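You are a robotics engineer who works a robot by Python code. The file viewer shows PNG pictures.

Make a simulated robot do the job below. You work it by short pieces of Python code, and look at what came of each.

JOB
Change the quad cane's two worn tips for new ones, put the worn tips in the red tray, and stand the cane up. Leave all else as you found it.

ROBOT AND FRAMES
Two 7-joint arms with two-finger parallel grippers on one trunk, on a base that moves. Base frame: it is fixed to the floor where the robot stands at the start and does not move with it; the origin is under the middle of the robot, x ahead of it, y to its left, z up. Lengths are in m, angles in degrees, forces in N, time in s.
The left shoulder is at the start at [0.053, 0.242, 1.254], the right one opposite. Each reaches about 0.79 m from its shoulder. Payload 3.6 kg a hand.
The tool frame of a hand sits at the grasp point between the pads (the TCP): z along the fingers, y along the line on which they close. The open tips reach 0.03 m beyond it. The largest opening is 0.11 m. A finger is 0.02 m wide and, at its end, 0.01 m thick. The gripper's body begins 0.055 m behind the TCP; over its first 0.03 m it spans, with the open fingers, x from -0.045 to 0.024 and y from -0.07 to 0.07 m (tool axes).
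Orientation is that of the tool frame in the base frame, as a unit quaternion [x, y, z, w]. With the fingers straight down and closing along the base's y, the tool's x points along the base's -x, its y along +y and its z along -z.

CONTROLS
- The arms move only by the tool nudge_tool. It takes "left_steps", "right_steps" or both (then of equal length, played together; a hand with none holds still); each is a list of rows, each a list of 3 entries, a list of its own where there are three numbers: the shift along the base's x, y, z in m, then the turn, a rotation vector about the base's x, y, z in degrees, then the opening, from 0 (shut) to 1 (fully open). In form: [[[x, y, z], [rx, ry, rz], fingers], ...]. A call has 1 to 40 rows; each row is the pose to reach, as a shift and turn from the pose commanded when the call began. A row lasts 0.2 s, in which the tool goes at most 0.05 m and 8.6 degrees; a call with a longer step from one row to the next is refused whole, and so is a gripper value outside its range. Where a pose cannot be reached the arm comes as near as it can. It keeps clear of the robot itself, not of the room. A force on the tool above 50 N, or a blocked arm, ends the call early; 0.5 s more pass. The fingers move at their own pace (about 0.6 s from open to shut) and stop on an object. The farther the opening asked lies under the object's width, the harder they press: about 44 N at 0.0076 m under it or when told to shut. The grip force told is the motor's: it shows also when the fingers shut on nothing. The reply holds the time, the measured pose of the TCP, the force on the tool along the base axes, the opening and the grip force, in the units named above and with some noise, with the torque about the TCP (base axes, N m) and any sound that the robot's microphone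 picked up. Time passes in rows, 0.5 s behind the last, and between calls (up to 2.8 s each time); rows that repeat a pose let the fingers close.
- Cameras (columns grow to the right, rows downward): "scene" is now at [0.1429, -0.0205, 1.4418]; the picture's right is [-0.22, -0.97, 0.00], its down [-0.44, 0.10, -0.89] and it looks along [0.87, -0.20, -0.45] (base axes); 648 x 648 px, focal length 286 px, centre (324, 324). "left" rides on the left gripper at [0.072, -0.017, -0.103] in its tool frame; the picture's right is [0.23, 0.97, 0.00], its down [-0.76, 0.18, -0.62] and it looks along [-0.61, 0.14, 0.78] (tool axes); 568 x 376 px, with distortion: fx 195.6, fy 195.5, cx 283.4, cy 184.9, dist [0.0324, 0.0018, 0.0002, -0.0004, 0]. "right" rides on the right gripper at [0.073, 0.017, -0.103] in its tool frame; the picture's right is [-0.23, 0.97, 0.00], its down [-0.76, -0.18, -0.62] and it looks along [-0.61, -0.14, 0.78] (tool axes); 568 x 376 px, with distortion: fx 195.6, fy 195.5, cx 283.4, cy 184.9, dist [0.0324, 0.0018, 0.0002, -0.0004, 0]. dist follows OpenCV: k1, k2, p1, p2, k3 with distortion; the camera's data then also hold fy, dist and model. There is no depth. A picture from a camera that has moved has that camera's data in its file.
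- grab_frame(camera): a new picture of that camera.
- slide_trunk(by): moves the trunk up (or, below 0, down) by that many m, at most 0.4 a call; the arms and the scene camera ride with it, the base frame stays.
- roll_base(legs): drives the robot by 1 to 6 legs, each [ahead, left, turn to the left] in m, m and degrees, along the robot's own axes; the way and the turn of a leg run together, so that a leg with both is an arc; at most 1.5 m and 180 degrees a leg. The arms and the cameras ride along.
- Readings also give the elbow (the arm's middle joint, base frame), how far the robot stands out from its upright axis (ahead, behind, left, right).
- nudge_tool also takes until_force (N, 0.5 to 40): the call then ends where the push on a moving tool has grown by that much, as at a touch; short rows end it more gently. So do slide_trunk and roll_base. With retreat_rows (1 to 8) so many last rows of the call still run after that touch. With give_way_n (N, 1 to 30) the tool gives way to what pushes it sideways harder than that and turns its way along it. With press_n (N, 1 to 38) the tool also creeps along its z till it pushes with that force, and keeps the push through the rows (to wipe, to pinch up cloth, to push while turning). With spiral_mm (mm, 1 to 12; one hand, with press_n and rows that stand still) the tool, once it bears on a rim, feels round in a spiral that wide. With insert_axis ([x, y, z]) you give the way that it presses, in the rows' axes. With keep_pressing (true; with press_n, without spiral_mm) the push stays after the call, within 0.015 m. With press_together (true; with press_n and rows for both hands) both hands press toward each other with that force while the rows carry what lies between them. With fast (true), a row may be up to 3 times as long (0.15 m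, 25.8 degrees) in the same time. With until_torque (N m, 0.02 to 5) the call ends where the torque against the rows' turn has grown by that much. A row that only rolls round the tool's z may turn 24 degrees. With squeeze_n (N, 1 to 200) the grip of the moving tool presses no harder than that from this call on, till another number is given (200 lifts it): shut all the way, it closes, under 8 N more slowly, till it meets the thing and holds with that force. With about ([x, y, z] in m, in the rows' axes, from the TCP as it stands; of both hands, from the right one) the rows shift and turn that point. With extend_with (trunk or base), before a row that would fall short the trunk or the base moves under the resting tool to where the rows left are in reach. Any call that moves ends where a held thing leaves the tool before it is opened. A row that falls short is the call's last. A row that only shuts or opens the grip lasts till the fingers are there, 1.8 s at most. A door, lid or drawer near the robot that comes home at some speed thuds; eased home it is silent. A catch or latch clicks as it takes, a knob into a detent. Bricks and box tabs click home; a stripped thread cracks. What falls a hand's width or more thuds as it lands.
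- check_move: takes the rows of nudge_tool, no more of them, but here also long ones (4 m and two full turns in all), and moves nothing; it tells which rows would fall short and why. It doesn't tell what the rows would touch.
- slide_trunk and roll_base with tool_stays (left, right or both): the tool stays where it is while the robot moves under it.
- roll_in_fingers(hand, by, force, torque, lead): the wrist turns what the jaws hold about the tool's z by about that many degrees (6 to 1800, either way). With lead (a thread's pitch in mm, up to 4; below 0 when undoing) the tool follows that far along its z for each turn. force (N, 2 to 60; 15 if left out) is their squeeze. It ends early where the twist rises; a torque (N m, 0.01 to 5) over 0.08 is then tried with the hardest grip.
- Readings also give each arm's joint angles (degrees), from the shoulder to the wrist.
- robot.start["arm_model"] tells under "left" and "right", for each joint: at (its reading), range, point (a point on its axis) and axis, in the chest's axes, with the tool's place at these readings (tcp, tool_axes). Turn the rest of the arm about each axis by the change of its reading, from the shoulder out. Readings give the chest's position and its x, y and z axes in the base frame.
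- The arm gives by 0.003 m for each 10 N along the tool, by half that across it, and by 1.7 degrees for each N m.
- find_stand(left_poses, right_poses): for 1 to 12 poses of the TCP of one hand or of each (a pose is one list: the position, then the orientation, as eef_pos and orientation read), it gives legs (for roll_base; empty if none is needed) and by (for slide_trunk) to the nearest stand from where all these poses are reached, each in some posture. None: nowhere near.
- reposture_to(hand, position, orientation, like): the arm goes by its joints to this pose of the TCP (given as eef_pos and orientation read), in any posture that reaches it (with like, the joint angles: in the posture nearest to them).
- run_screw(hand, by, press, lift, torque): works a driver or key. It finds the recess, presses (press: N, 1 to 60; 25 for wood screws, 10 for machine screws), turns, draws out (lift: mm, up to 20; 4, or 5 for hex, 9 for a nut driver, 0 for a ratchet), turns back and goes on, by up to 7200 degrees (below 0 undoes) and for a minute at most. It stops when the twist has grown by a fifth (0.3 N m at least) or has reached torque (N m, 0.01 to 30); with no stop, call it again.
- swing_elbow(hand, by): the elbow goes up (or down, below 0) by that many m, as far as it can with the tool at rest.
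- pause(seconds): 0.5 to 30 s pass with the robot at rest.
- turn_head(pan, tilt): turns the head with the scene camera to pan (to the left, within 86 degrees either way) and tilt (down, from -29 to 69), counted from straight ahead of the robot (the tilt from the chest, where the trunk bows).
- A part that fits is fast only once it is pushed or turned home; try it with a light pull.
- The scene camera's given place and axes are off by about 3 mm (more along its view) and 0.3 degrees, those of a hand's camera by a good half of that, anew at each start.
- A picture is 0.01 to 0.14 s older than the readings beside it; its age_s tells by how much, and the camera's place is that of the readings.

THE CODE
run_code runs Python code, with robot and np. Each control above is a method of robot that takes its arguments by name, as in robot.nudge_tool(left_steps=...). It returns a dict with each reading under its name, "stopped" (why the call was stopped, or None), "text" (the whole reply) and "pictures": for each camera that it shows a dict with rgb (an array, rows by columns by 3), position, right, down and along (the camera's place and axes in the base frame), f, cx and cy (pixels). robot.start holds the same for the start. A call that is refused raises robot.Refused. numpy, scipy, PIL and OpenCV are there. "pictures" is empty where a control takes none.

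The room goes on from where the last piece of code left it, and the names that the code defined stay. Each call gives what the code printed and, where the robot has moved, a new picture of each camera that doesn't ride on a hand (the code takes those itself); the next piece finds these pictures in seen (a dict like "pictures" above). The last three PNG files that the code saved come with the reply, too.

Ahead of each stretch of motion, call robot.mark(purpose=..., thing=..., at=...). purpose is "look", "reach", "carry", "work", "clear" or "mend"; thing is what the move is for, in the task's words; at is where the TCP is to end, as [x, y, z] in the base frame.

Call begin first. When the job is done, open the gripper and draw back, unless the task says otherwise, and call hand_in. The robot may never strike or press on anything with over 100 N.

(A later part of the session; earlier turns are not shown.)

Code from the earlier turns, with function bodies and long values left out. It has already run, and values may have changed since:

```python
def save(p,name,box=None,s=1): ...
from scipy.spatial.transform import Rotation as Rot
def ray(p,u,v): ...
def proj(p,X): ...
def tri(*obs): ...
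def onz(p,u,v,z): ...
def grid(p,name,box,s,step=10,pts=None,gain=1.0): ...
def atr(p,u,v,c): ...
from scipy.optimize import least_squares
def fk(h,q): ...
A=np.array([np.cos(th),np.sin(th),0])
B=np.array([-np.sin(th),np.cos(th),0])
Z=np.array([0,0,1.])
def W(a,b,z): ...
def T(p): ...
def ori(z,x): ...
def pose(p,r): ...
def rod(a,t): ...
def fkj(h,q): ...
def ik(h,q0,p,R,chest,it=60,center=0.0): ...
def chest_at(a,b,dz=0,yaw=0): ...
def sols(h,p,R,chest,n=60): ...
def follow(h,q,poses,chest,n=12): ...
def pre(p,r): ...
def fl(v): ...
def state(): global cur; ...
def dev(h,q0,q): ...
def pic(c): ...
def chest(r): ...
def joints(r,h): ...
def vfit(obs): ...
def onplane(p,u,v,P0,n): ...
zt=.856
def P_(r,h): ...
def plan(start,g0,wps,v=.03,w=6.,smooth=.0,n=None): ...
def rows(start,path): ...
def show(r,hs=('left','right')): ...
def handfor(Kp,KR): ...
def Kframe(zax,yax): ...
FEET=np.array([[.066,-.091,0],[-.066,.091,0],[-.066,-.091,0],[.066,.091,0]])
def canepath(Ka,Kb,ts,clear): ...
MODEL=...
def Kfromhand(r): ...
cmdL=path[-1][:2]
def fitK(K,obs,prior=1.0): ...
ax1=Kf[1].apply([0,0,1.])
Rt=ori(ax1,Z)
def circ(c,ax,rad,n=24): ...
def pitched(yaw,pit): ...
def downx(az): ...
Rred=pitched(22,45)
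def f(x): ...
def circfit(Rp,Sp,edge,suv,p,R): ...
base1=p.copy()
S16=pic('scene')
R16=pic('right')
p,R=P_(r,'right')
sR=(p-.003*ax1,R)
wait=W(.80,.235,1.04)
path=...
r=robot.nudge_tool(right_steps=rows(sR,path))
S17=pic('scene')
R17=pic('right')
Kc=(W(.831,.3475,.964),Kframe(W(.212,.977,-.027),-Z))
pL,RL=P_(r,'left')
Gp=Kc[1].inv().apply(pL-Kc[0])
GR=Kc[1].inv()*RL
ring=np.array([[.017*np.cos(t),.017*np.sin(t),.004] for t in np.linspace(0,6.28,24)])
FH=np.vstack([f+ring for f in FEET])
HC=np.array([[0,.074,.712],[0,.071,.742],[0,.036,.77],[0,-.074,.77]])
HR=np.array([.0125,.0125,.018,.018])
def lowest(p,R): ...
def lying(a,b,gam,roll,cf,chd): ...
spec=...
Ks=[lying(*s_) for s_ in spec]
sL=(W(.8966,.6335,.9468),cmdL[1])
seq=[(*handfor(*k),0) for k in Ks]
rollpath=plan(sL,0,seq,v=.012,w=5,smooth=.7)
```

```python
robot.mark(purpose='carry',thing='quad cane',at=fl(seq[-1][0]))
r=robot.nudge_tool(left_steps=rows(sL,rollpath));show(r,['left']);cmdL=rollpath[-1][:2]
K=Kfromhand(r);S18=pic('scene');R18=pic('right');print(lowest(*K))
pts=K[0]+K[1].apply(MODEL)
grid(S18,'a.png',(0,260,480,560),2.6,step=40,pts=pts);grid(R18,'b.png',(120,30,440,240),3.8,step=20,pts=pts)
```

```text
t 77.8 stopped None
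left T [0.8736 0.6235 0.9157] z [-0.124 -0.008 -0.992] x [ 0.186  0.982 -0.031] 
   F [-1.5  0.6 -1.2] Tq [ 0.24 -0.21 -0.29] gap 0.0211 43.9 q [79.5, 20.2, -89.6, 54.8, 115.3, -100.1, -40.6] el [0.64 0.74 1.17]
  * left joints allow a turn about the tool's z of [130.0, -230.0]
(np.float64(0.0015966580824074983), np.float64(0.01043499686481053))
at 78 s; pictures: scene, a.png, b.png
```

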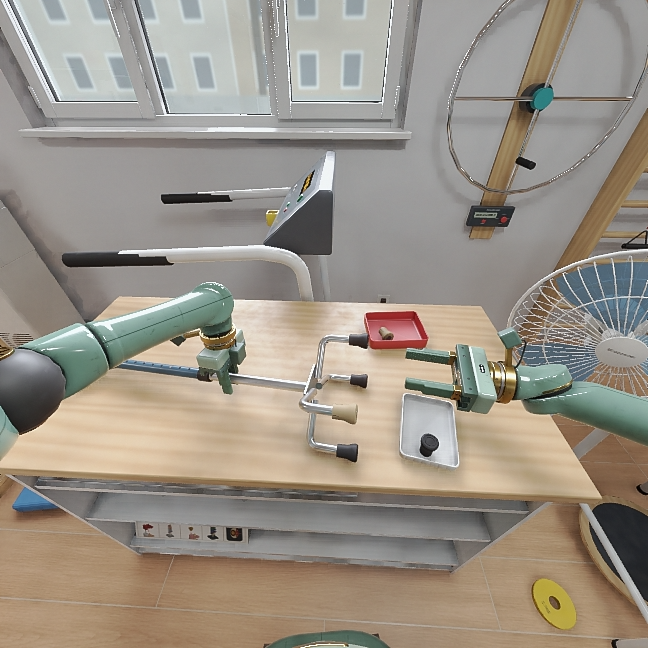

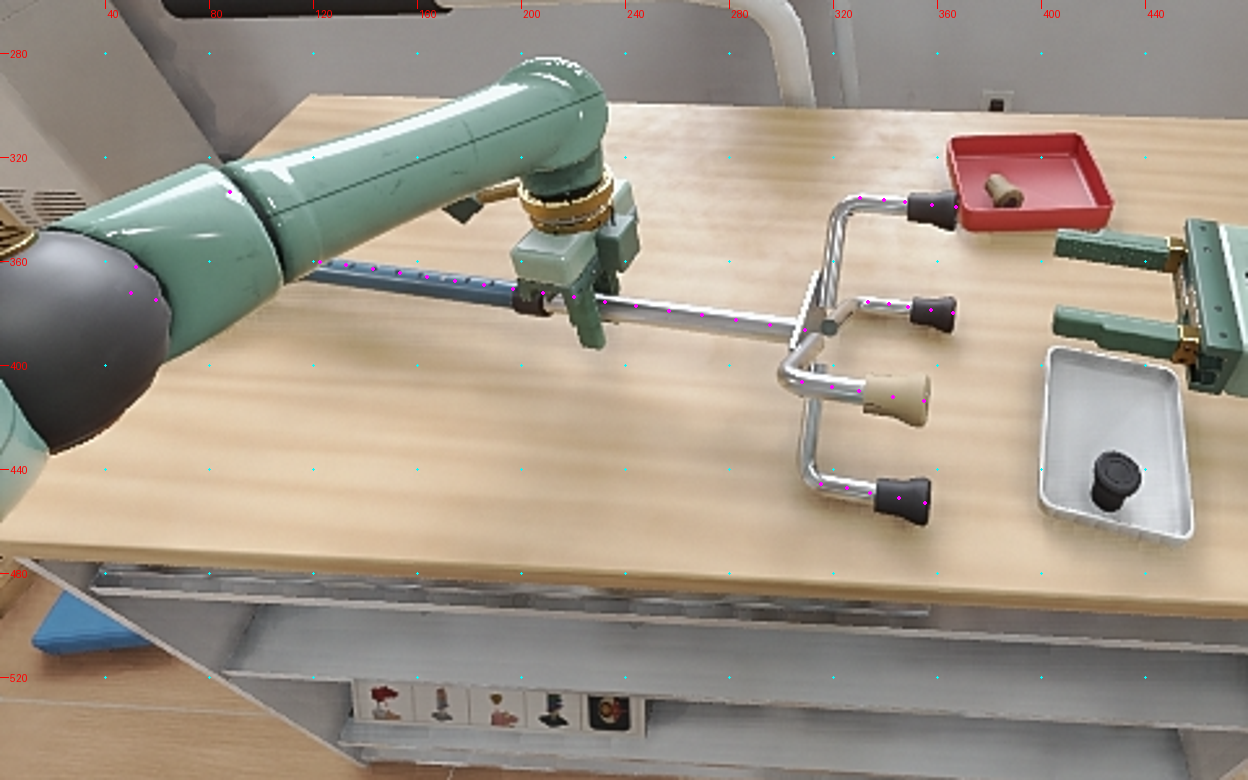

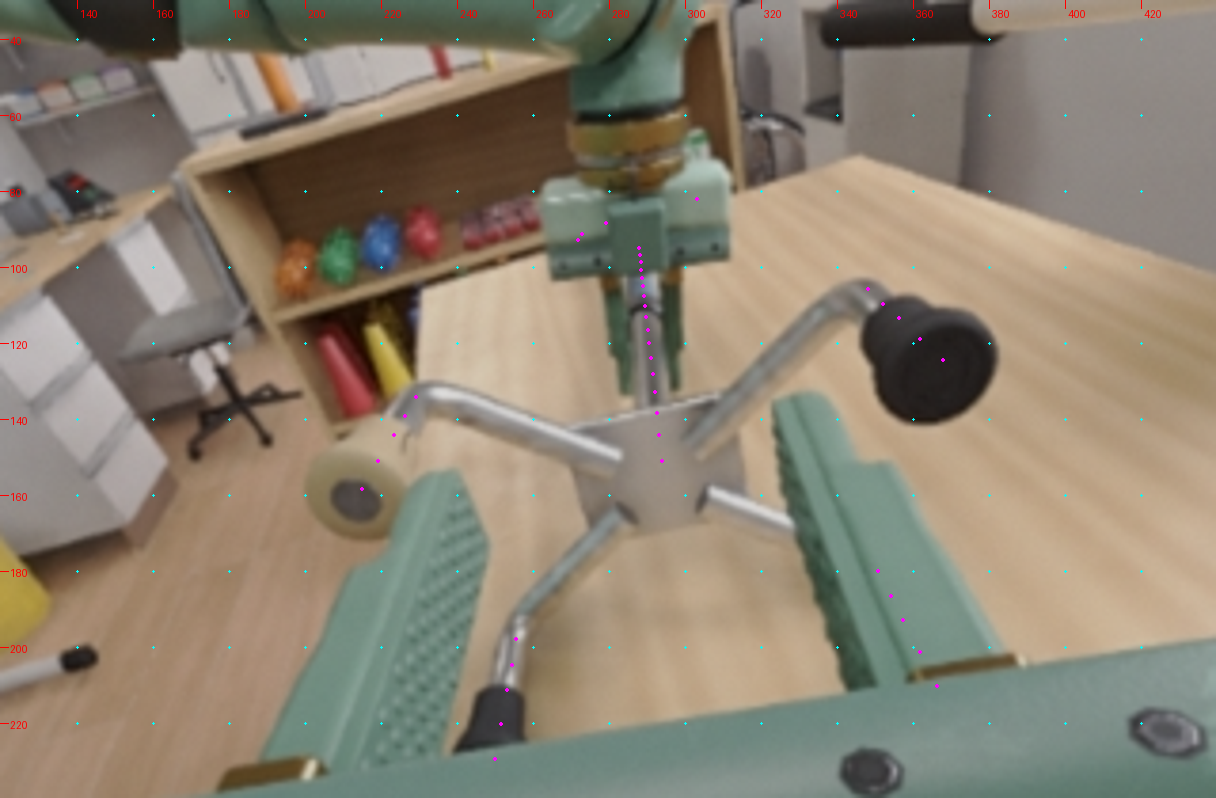

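```python
X,e=tri((R18,213.3,161.3),(S18,357.5,413.5));print(T(X),e,T(K[0]+K[1].apply(FEET[1])),T(K[1].apply([0,0,1])))
X2,e=tri((R18,366,127),(S18,368.3,340));print(T(X2),e,T(X2-X))
ax2=W(.183,.98,-.08);ax2/=np.linalg.norm(ax2);Rt2=ori(ax2,Z);sole2=X.copy();sole2[2]=(X[2]+zt+.149)/2
sR=(P_(r,'right')[0],Rt)
path=plan(sR,.55,[(sole2-.07*ax2,Rt2,.55),(sole2-.032*ax2,Rt2,.55)],v=.02,w=4,smooth=1)
rr_=rows(sR,path);n=len(rr_)
ll_=[[[0,0,-.0065*min(1,(i+1)/5)],[0,0,0],0] for i in range(n)]
ck=robot.check_move(right_steps=rr_)['text'];print(ck,n)
if ck.startswith('every'):
    robot.mark(purpose='reach',thing='second worn tip',at=fl(sole2-.005*ax2))
    r=robot.nudge_tool(left_steps=ll_,right_steps=rr_);show(r);cmdR=path[-1][:2];cmdL=(cmdL[0]-.0065*Z,cmdL[1])
    S19=pic('scene');R19=pic('right')
    pts=np.vstack([circ(sole2+.002*ax2,ax2,.017),circ(sole2+.038*ax2,ax2,.012),[sole2+s*ax2 for s in (0,.06,.08)]])
    grid(S19,'a.png',(290,370,420,470),8,pts=pts);grid(R19,'b.png',(210,50,350,200),7,pts=pts)
```

```text
[0.7297 0.3513 1.0064] [0.0015, 0.0015] [0.7304 0.356  1.0065] [ 0.1827  0.9804 -0.0735]
[0.907  0.3208 1.0067] [0.0008, 0.0008] [ 0.1773 -0.0305  0.0003]
every row is in reach 10
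t 80.8 stopped None
left T [0.8739 0.6234 0.9152] z [-0.125 -0.009 -0.992] x [ 0.185  0.982 -0.033] 
   F [-0.6 -0.6  8.4] Tq [ 0.15 -0.29 -0.31] gap 0.0211 43.4 q [79.4, 19.8, -89.4, 53.8, 115.5, -100.3, -41.1] el [0.64 0.74 1.17]
right T [0.7209 0.3192 1.0093] z [ 0.174  0.982 -0.075] x [0.008 0.075 0.997] 
   F [-0.1  1.  -0.1] Tq [-0.01  0.03 -0.02] gap 0.0603 0.1 q [41.5, 61.0, -72.1, 116.0, -12.1, 24.7, -129.9] el [ 0.54 -0.1   1.12]
  * left joints allow a turn about the tool's z of [130.0, -230.0]
  * right joints allow a turn about the tool's z of [360.0, -80.0]
at 81 s; pictures: scene, a.png, b.png
```

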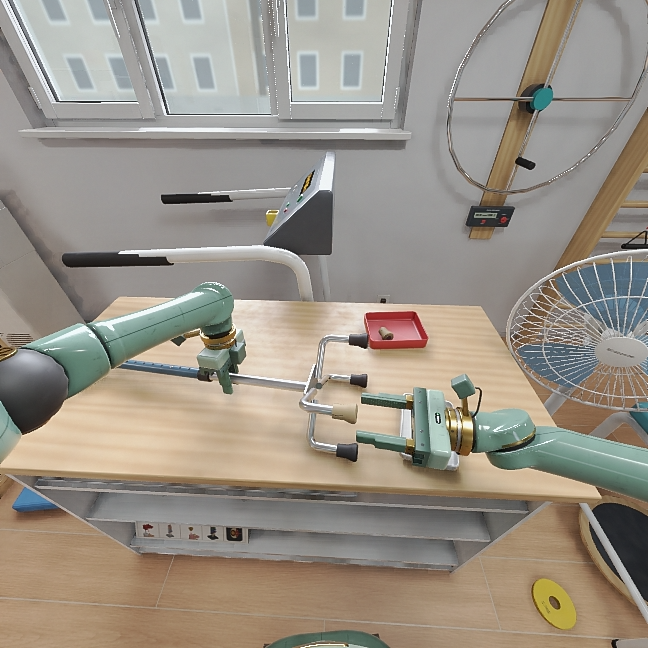

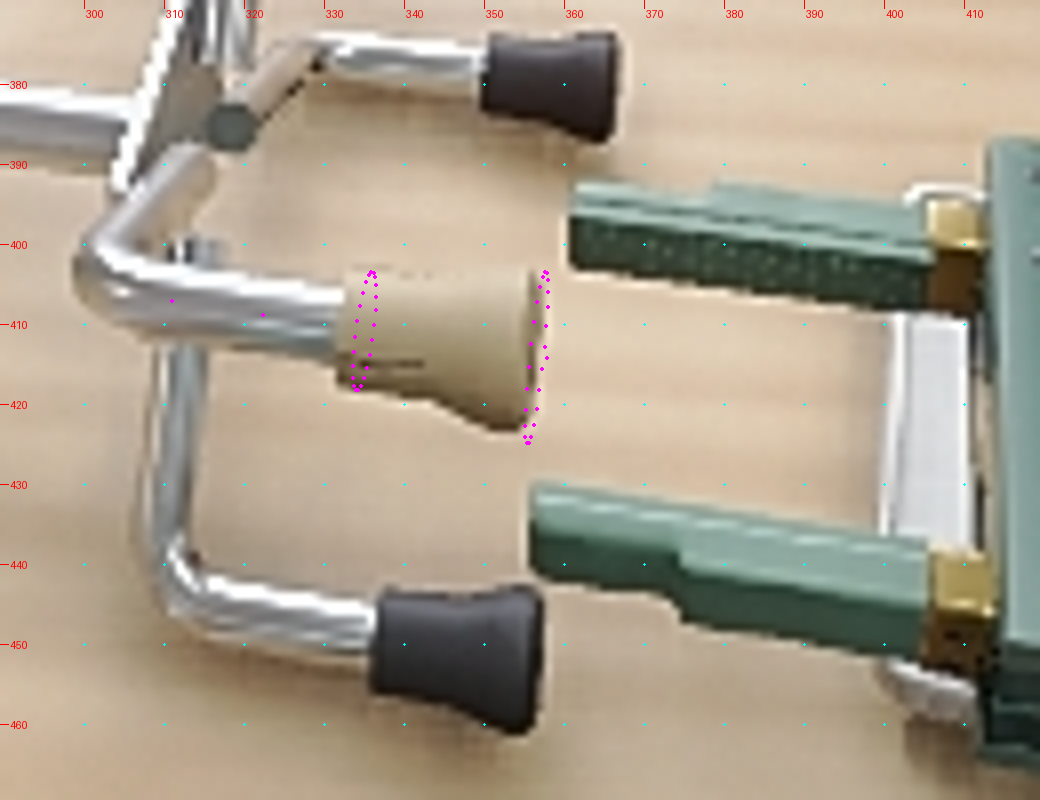

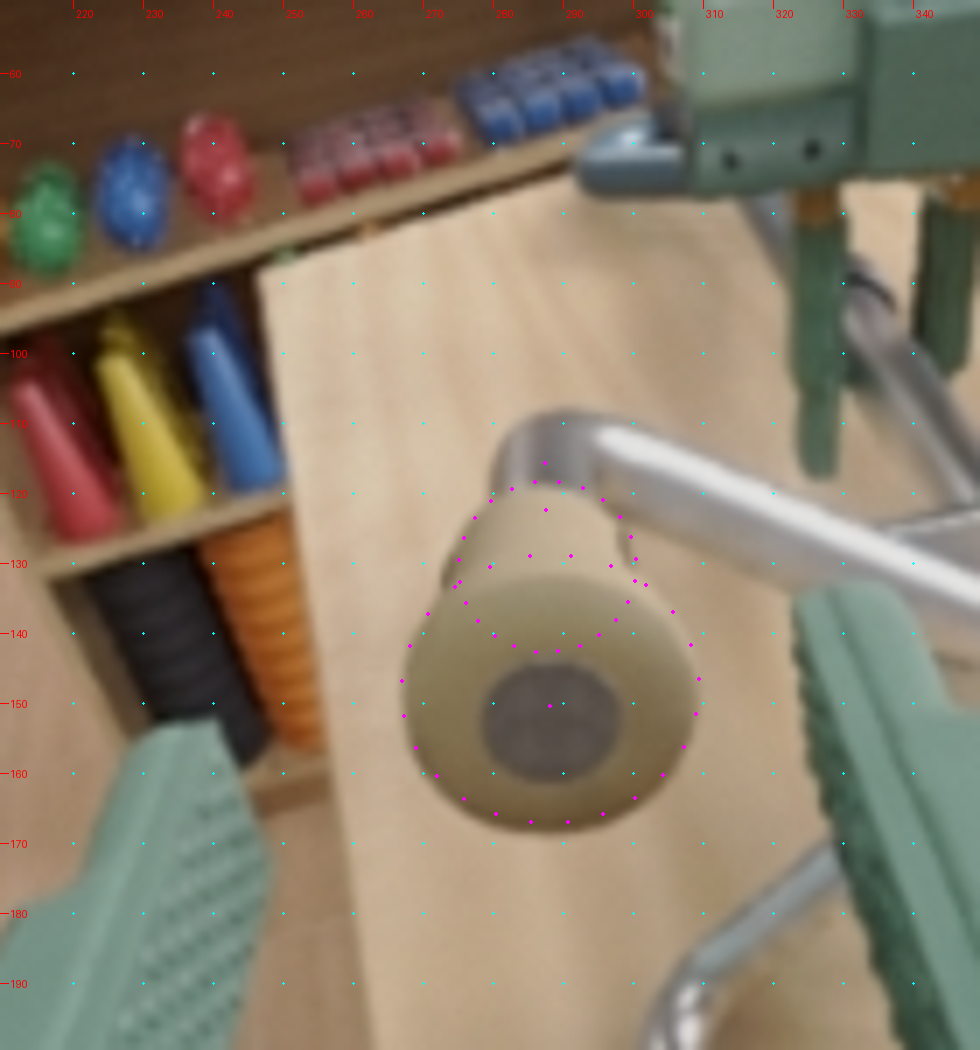

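```python
p,R=P_(r,'right');X,e=tri((R19,288.3,152.7),(S19,356.3,413.2));d=R.inv().apply(X-p);print(d,e)
x=circfit(R19,S19,[(267.3,148),(309.3,148),(288,168.5),(288,131.3),(273,162),(303.5,162),(272,137.5),(304,137)],(354.5,413),p,R)
dv=np.array([np.clip((d[0]+x[0])/2,-.004,.004),(d[1]+x[1])/2+.0007,d[2]-.005]);print(dv)
tp2=cmdR[0]+Rt2.apply(dv)
path=plan(cmdR,.55,[(tp2,Rt2,.42)],v=.012)+[(tp2,Rt2,0)]
rr_=rows(cmdR,path);n=len(rr_)
ll_=[[[0,0,-.005*min(1,(i+1)/3)],[0,0,0],0] for i in range(n)]
r=robot.nudge_tool(left_steps=ll_,right_steps=rr_);show(r);cmdR=(tp2,Rt2);grip2=P_(r,'right');cmdL=(cmdL[0]-.005*Z,cmdL[1])
R20=pic('right');S20=pic('scene');grid(R20,'b.png',(210,70,350,220),7);grid(S20,'a.png',(290,370,420,470),8)
```

```text
[-0.0031  0.004   0.0355] [0.0017, 0.0017]
[-0.0044  0.0027  0.0387  0.0172] [ 0.15  0.11  0.27 -0.35 -0.36 -0.11  0.31 -0.02  0.05  0.65]
[-0.0038  0.0041  0.0305]
t 83.1 stopped None
left T [0.8735 0.6239 0.9149] z [-0.125 -0.014 -0.992] x [ 0.186  0.982 -0.037] 
   F [ 1.4  1.2 19.7] Tq [ 0.09  0.03 -0.29] gap 0.0211 44.3 q [79.2, 19.6, -89.2, 53.2, 115.5, -100.2, -41.5] el [0.64 0.74 1.17]
right T [0.7296 0.3466 1.0034] z [ 0.177  0.981 -0.078] x [0.009 0.077 0.997] 
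   F [-0.4 -1.3  0.4] Tq [-0.    0.04  0.05] gap 0.0317 43.2 q [45.5, 55.9, -76.2, 113.4, -9.7, 21.3, -130.2] el [ 0.56 -0.08  1.11]
  * left joints allow a turn about the tool's z of [130.0, -230.0]
  * right joints allow a turn about the tool's z of [360.0, -80.0]
at 83 s; pictures: scene, b.png, a.png
```

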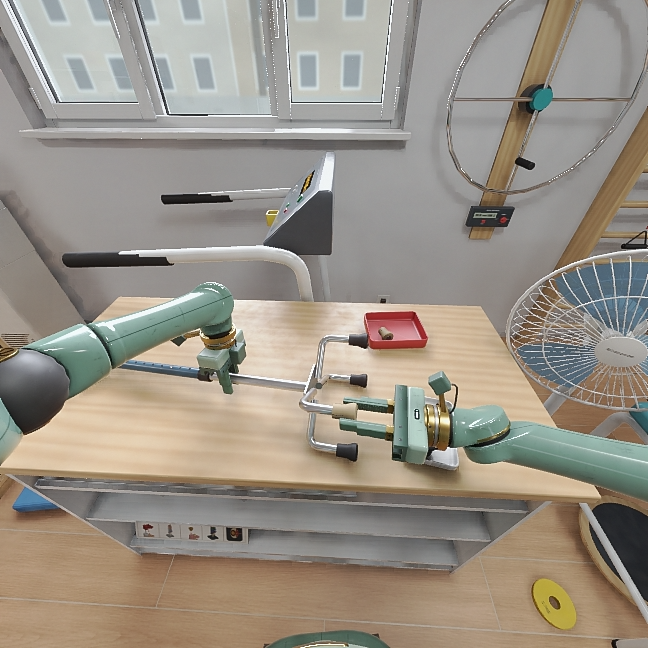

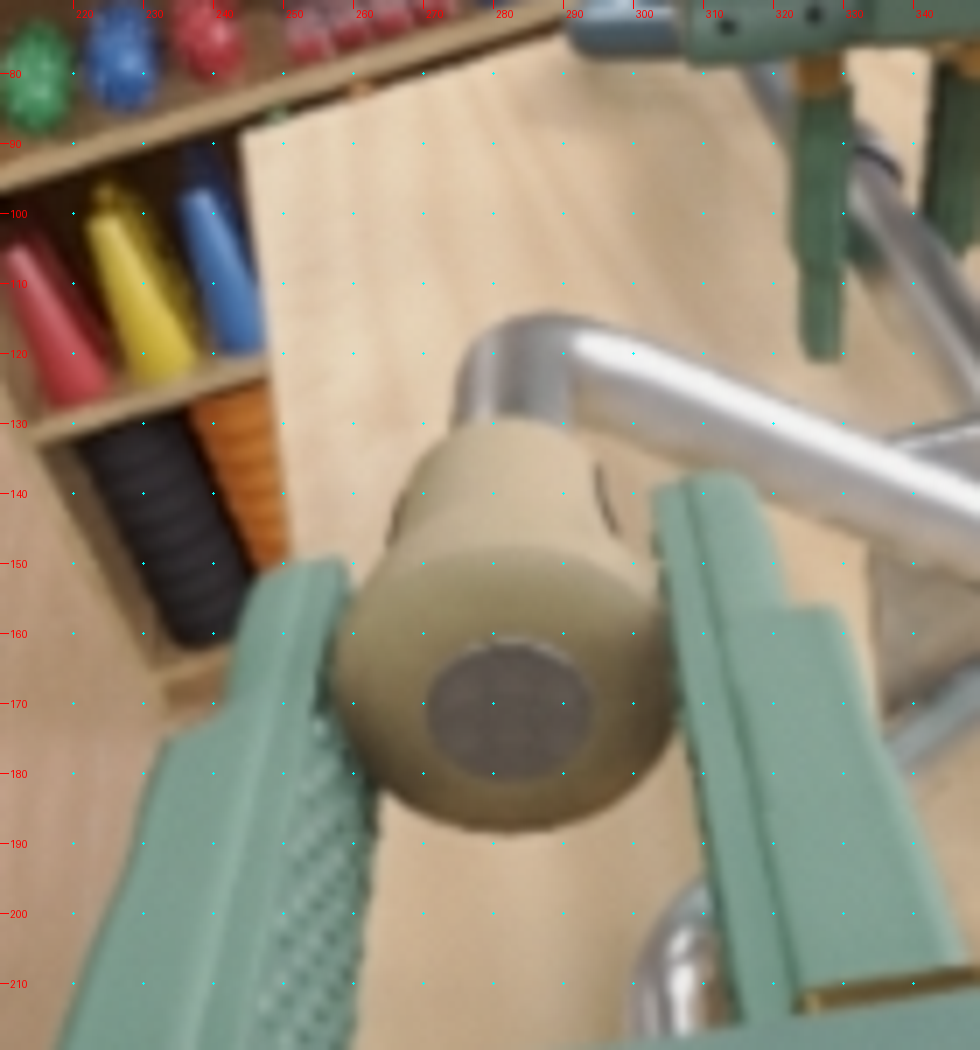

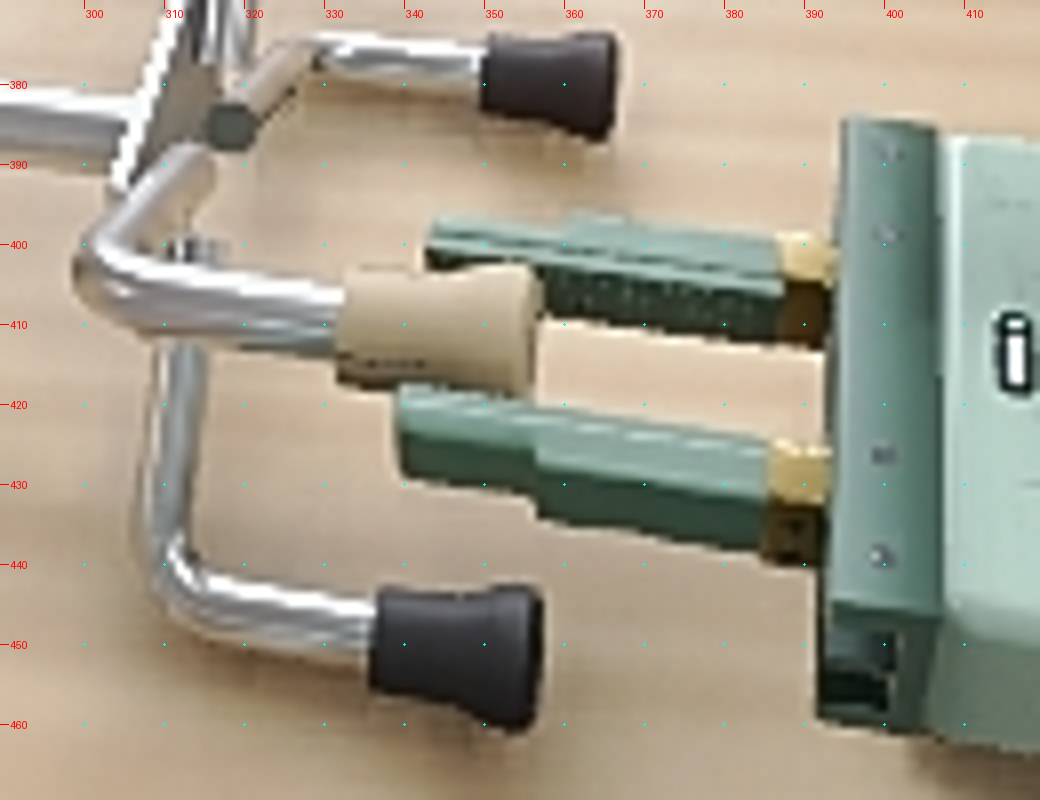

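```python
robot.mark(purpose='work',thing='second worn tip',at=fl(tp2-.055*ax2))
ds=np.r_[np.arange(1,13)*.001,.014,.016,.018,.02,.023,.026,.029,.033,.038,.044,.05,.055]
an=np.r_[np.arange(1,13)*3.5,42-np.arange(1,13)*3.5]
r=robot.nudge_tool(right_steps=[[fl(-d*ax2),fl(a*ax2),0] for d,a in zip(ds,an)],until_force=28);show(r)
print(Rt2.inv().apply(P_(r,'right')[0]-grip2[0]));off2=P_(r,'right')
S21=pic('scene');R21=pic('right');grid(R21,'b.png',(210,70,350,220),7);grid(S21,'a.png',(290,370,420,470),8)
```

```text
t 89.2 stopped None
left T [0.8729 0.6218 0.9143] z [-0.126 -0.016 -0.992] x [ 0.183  0.982 -0.039] 
   F [ 0.9 -2.4 18.7] Tq [ 0.13  0.2  -0.17] gap 0.0211 44.3 q [79.3, 19.7, -89.2, 53.5, 115.7, -100.2, -41.3] el [0.64 0.74 1.17]
right T [0.7213 0.2934 1.0081] z [ 0.173  0.982 -0.079] x [0.01  0.078 0.997] 
   F [-0.1  0.5 -1.5] Tq [-0.    0.04  0.03] gap 0.0317 42.6 q [42.7, 64.9, -73.8, 115.3, -9.6, 29.7, -134.1] el [ 0.53 -0.11  1.13]
  * right joints allow a turn about the tool's z of [360.0, -80.0]
  * heard pop
[ 0.0004  0.0016 -0.054 ]
at 89 s; pictures: scene, b.png, a.png
```

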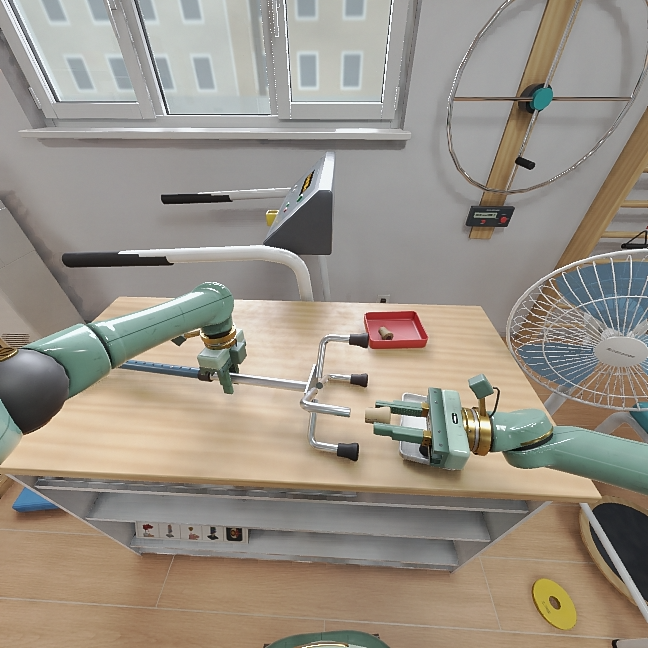

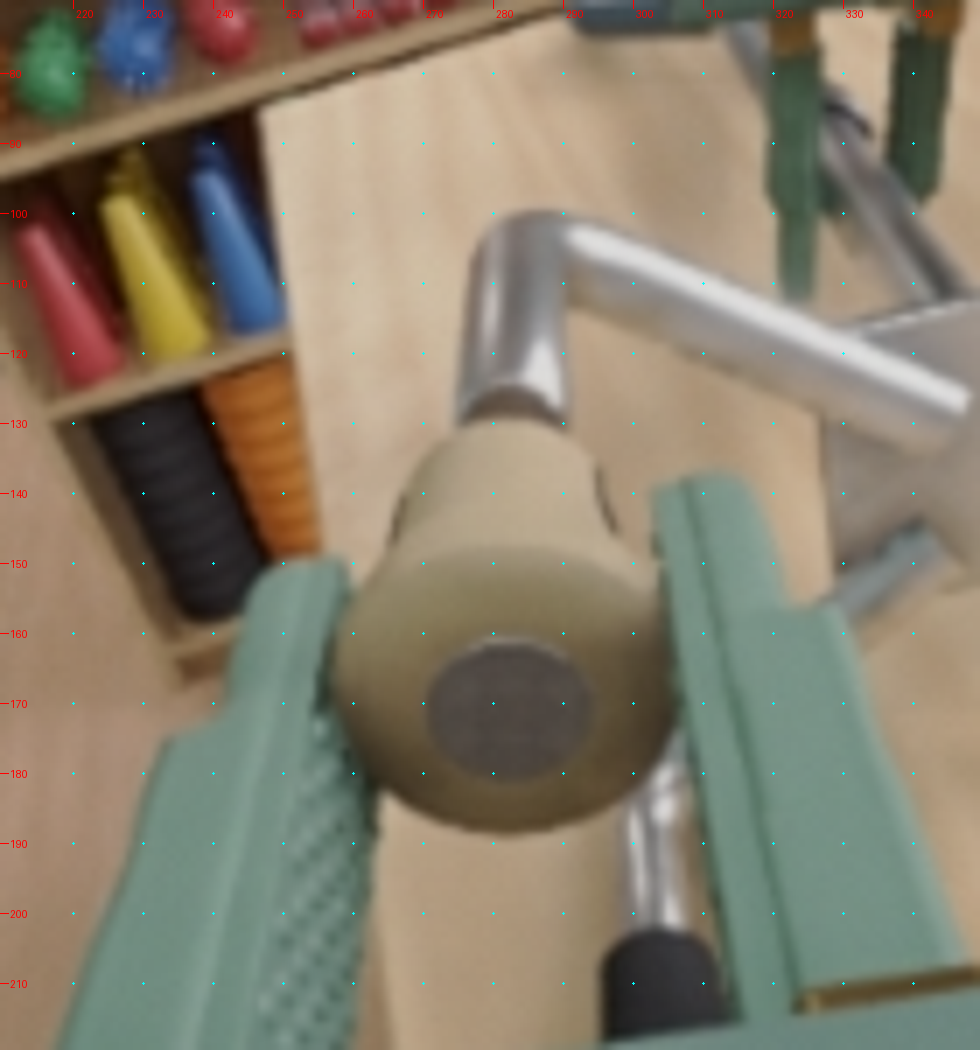

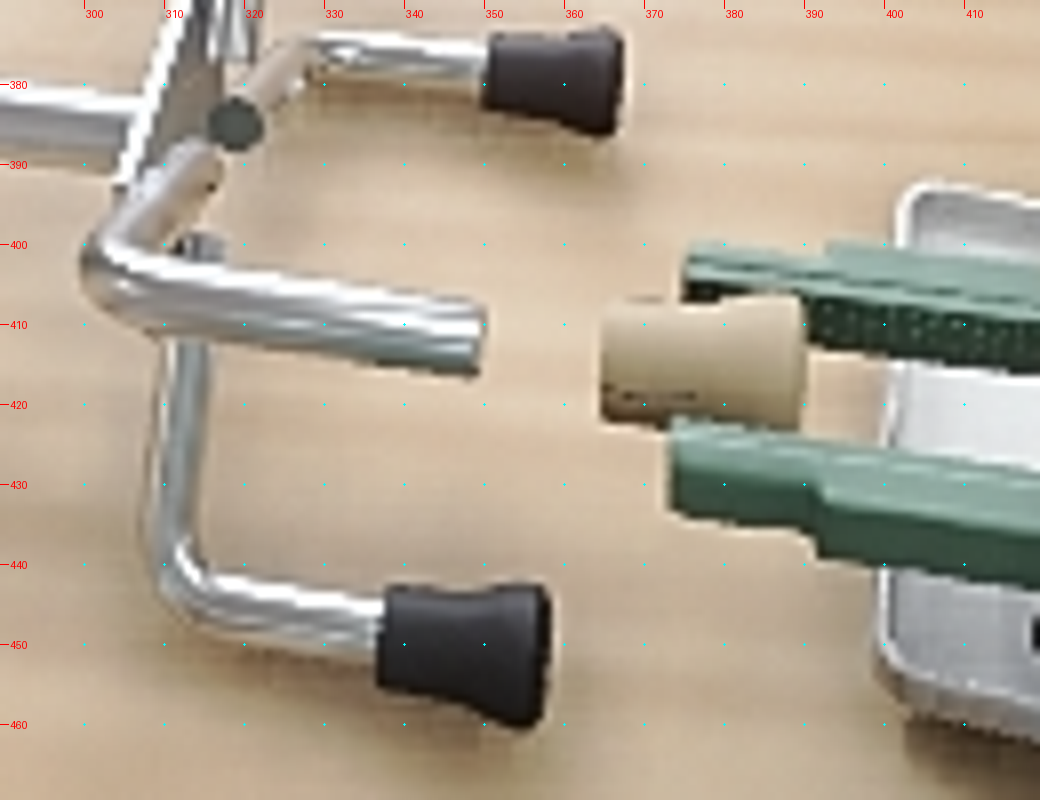

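```python
print(T(onz(S17,386,333,.873)))
sR=(off2[0],Rt2);red2=W(1.073,.184,.903)
seq=[(W(.77,.25,1.015),pitched(76,12),0),(W(.88,.215,1.02),pitched(63,28),0),(W(.99,.19,.98),pitched(42,42),0),(red2+W(-.015,0,.04),Rred,0),(red2,Rred,0)]
path=plan(sR,0,seq,v=.028,w=6,smooth=1)
ck=robot.check_move(right_steps=rows(sR,path))['text'];print(ck,len(path))
if ck.startswith('every'):
    robot.mark(purpose='carry',thing='second worn tip',at=fl(red2))
    r=robot.nudge_tool(right_steps=rows(sR,path));show(r);cmdR=(red2,Rred)
    R22=pic('right');save(R22,'b.png',None,2)
```

```text
[1.0831 0.2431 0.873 ]
every row is in reach 21
t 93.9 stopped None
left T [0.8727 0.6219 0.9142] z [-0.127 -0.013 -0.992] x [ 0.183  0.982 -0.036] 
   F [ 1.  -2.8 18.7] Tq [-0.05  0.27 -0.22] gap 0.0211 43.8 q [79.2, 19.5, -89.2, 53.3, 115.5, -100.2, -41.3] el [0.64 0.74 1.17]
right T [1.0726 0.1835 0.904 ] z [ 0.656  0.274 -0.703] x [0.649 0.27  0.711] 
   F [ 0.4 -0.6 -0.2] Tq [-0.   -0.04 -0.02] gap 0.0317 42.8 q [85.7, 19.5, -135.1, 35.9, -25.8, 14.8, -39.6] el [0.7  0.1  1.18]
  * right joints allow a turn about the tool's z of [230.0, -150.0]
at 94 s; pictures: scene, b.png
```

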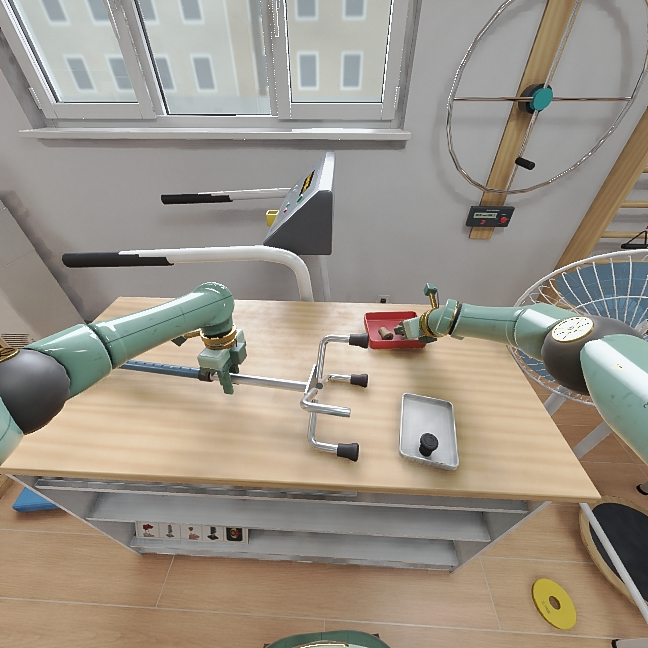

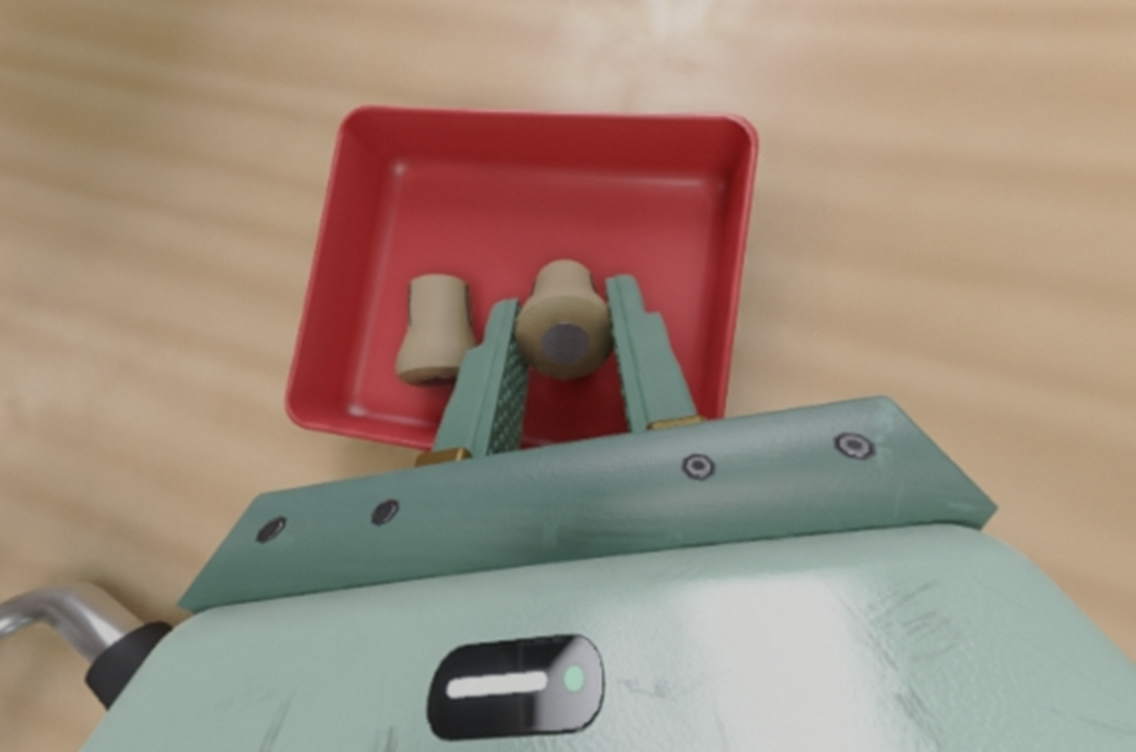

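```python
new1=W(.744,.202,.8993);Rn=downx(95)
sR=(P_(r,'right')[0],Rred);d0=sR[0]-.003*Z
seq=[(red2+W(-.035,-.005,.055),pitched(28,54),.45),(W(.90,.18,.985),pitched(55,74),.46),(new1+W(.015,0,.075),downx(92),.46),(new1+.043*Z,Rn,.46)]
path=plan((d0,Rred),.42,seq,v=.03,w=6.5,smooth=1)
ck=robot.check_move(right_steps=rows(sR,path+[(new1,Rn,0),(new1+.06*Z,Rn,0),(off2[0]-.03*ax2,Rt2,0),(tp2,Rt2,0)]))['text'];print(ck,len(path))
if ck.startswith('every'):
    r=robot.nudge_tool(right_steps=[[[0,0,-.003],[0,0,0],0],[[0,0,-.003],[0,0,0],.42]])
    robot.mark(purpose='reach',thing='second new tip',at=fl(new1+.005*Z))
    r=robot.nudge_tool(right_steps=rows((d0,Rred),path));show(r,['right']);cmdR=path[-1][:2];print(T(cmdR[0]))
    S23=pic('scene');R23=pic('right')
    pts=np.vstack([circ(new1-.003*Z,Z,.017),new1])
    grid(R23,'b.png',(200,90,360,220),7,pts=pts,gain=1.6);grid(S23,'a.png',(340,295,490,470),6,pts=pts)
```

```text
every row is in reach 20
t 98.9 stopped None
right T [0.7439 0.2024 0.9414] z [-0.009 -0.    -1.   ] x [-0.091  0.996  0.001] 
   F [0.3 0.1 0.5] Tq [ 0.01 -0.02  0.01] gap 0.0498 0.0 q [104.6, 45.4, -126.3, 115.7, -116.4, 71.5, -39.8] el [ 0.66 -0.03  1.28]
  * right joints allow a turn about the tool's z of [250.0, -140.0]
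[0.744  0.202  0.9423]
at 99 s; pictures: scene, b.png, a.png
```

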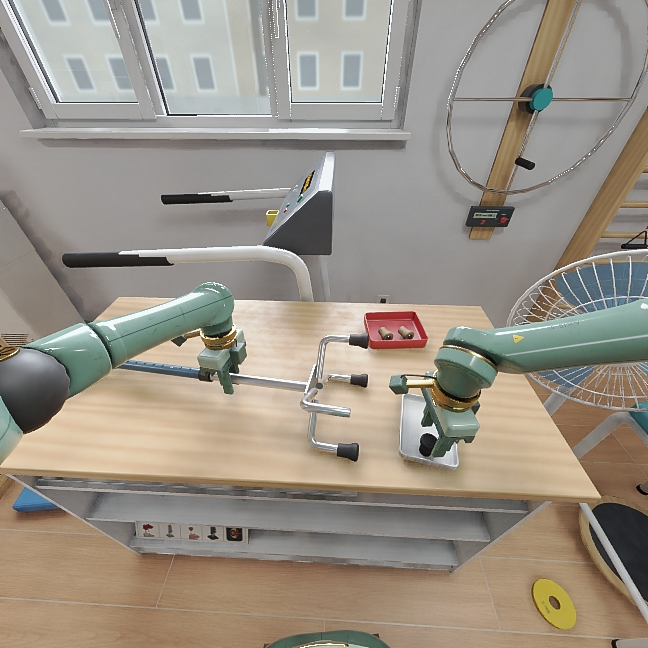

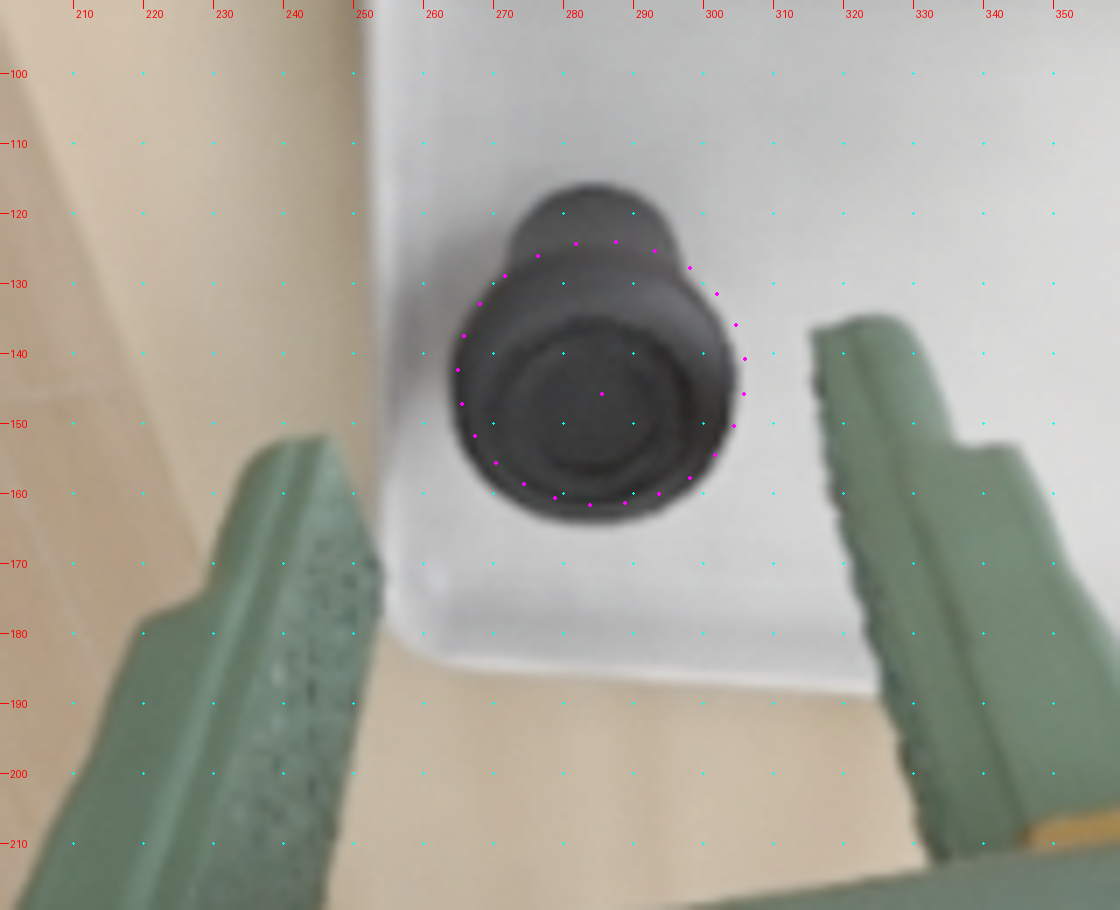

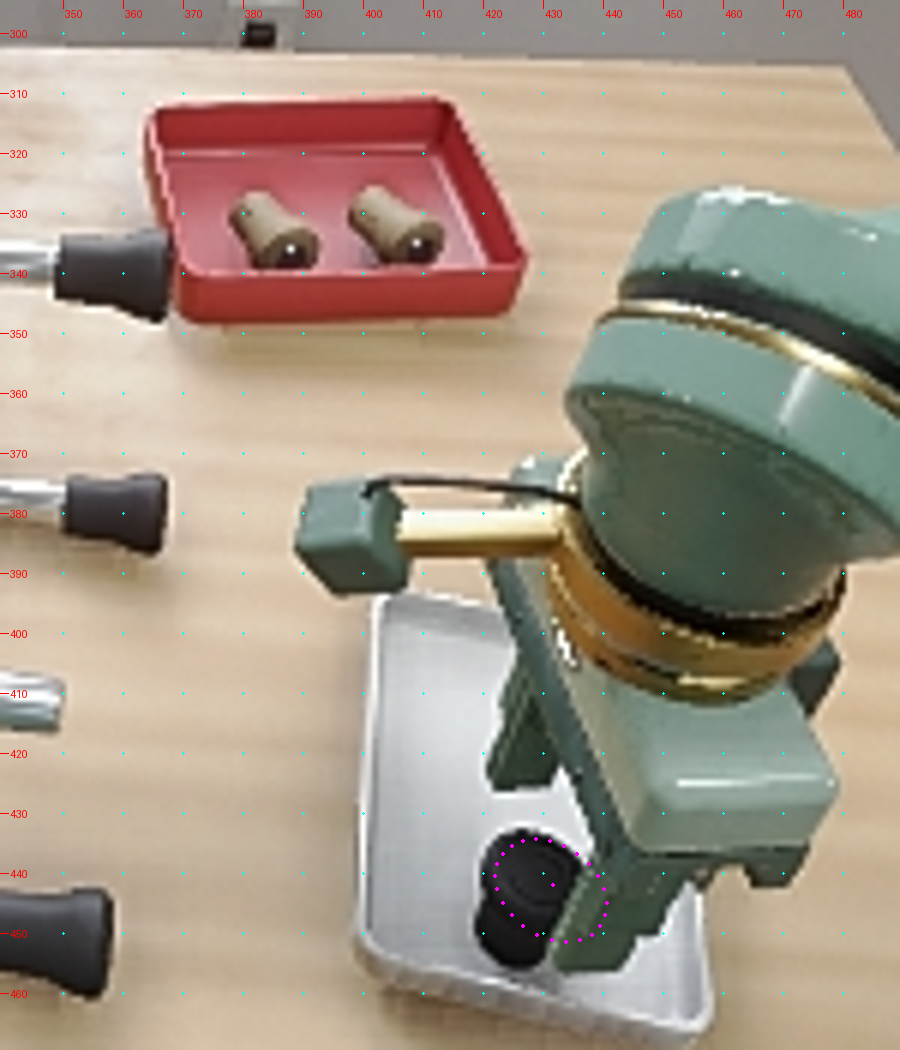

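```python
p,R=P_(r,'right');d=R.inv().apply(onz(R23,284.3,147.5,.8993)-p);print(d)
cmdR=(p,Rn);tg=p+R.apply([d[0]+.0003,d[1]+.0009,.036]);print(T(tg))
path=plan(cmdR,.46,[(tg,Rn,.40)],v=.014)+[(tg,Rn,0)]
r=robot.nudge_tool(right_steps=rows(cmdR,path));show(r,['right'])
R24=pic('right');grid(R24,'b.png',(210,70,350,220),7,gain=1.6)
```

```text
[-0.0017 -0.0008  0.0421]
[0.7438 0.201  0.9054]
t 100.9 stopped None
right T [0.7431 0.2021 0.9099] z [-0.011  0.005 -1.   ] x [-0.094  0.996  0.006] 
   F [-0.7  0.9 11.1] Tq [-0.03  0.23 -0.05] gap 0.0312 43.8 q [99.9, 44.3, -126.6, 112.7, -118.6, 68.0, -38.6] el [ 0.66 -0.02  1.26]
  * right joints allow a turn about the tool's z of [240.0, -140.0]
at 101 s; pictures: scene, b.png
```

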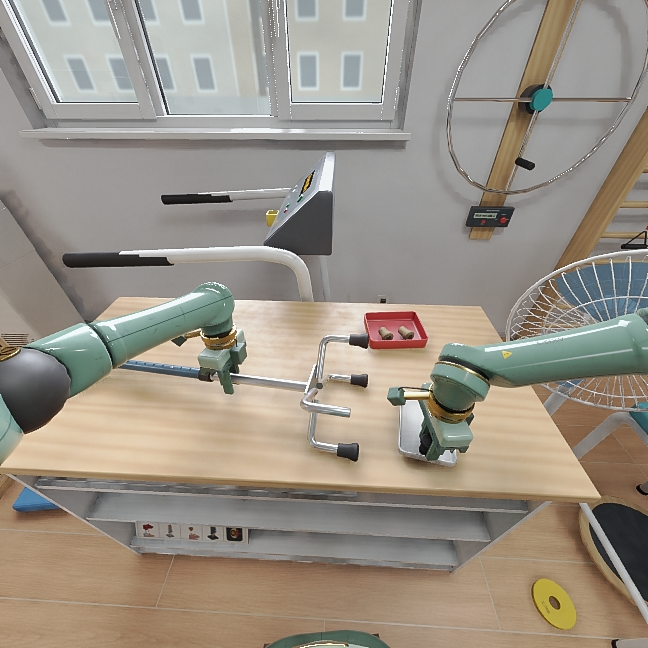

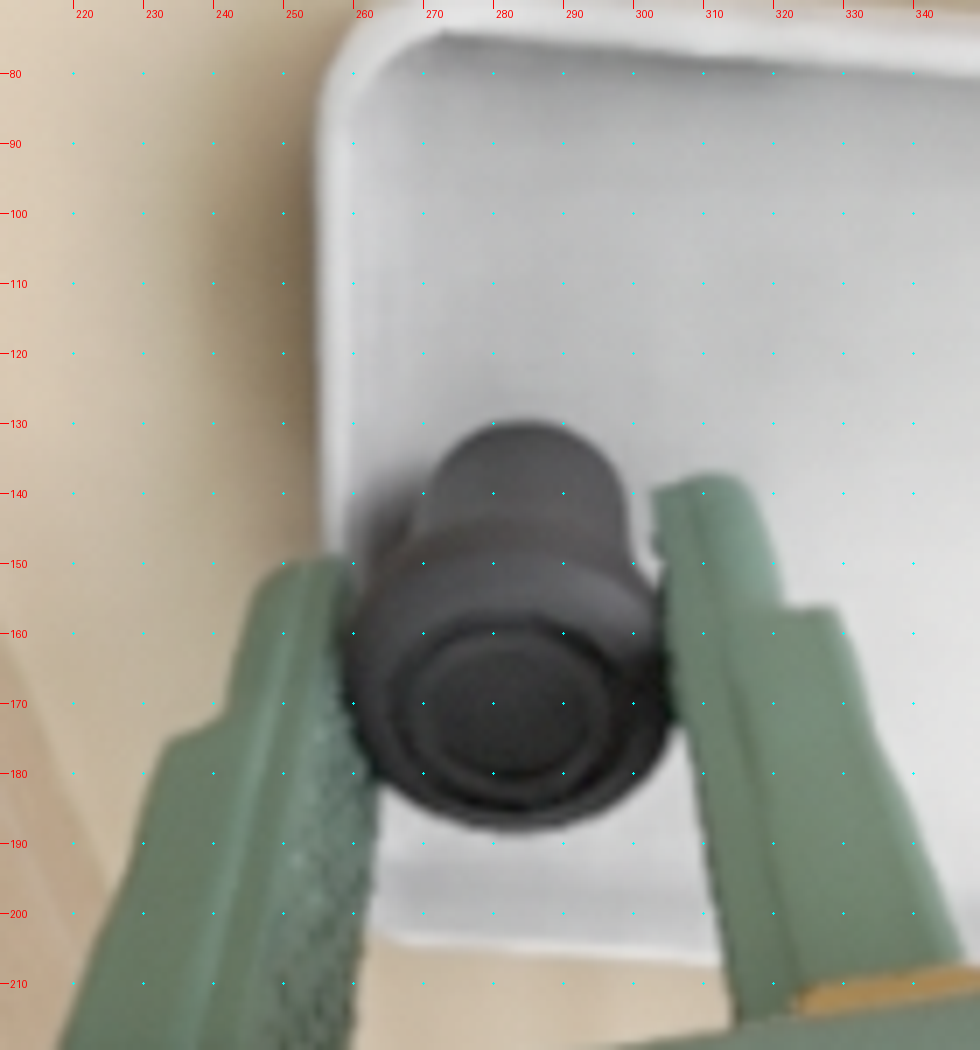

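```python
S24=pic('scene');grid(S24,'a.png',(380,380,490,480),9);grid(S23,'b.png',(380,380,490,480),9);save(R24,'c.png',None,2)
```

```text
at 101 s; pictures: a.png, b.png, c.png
```

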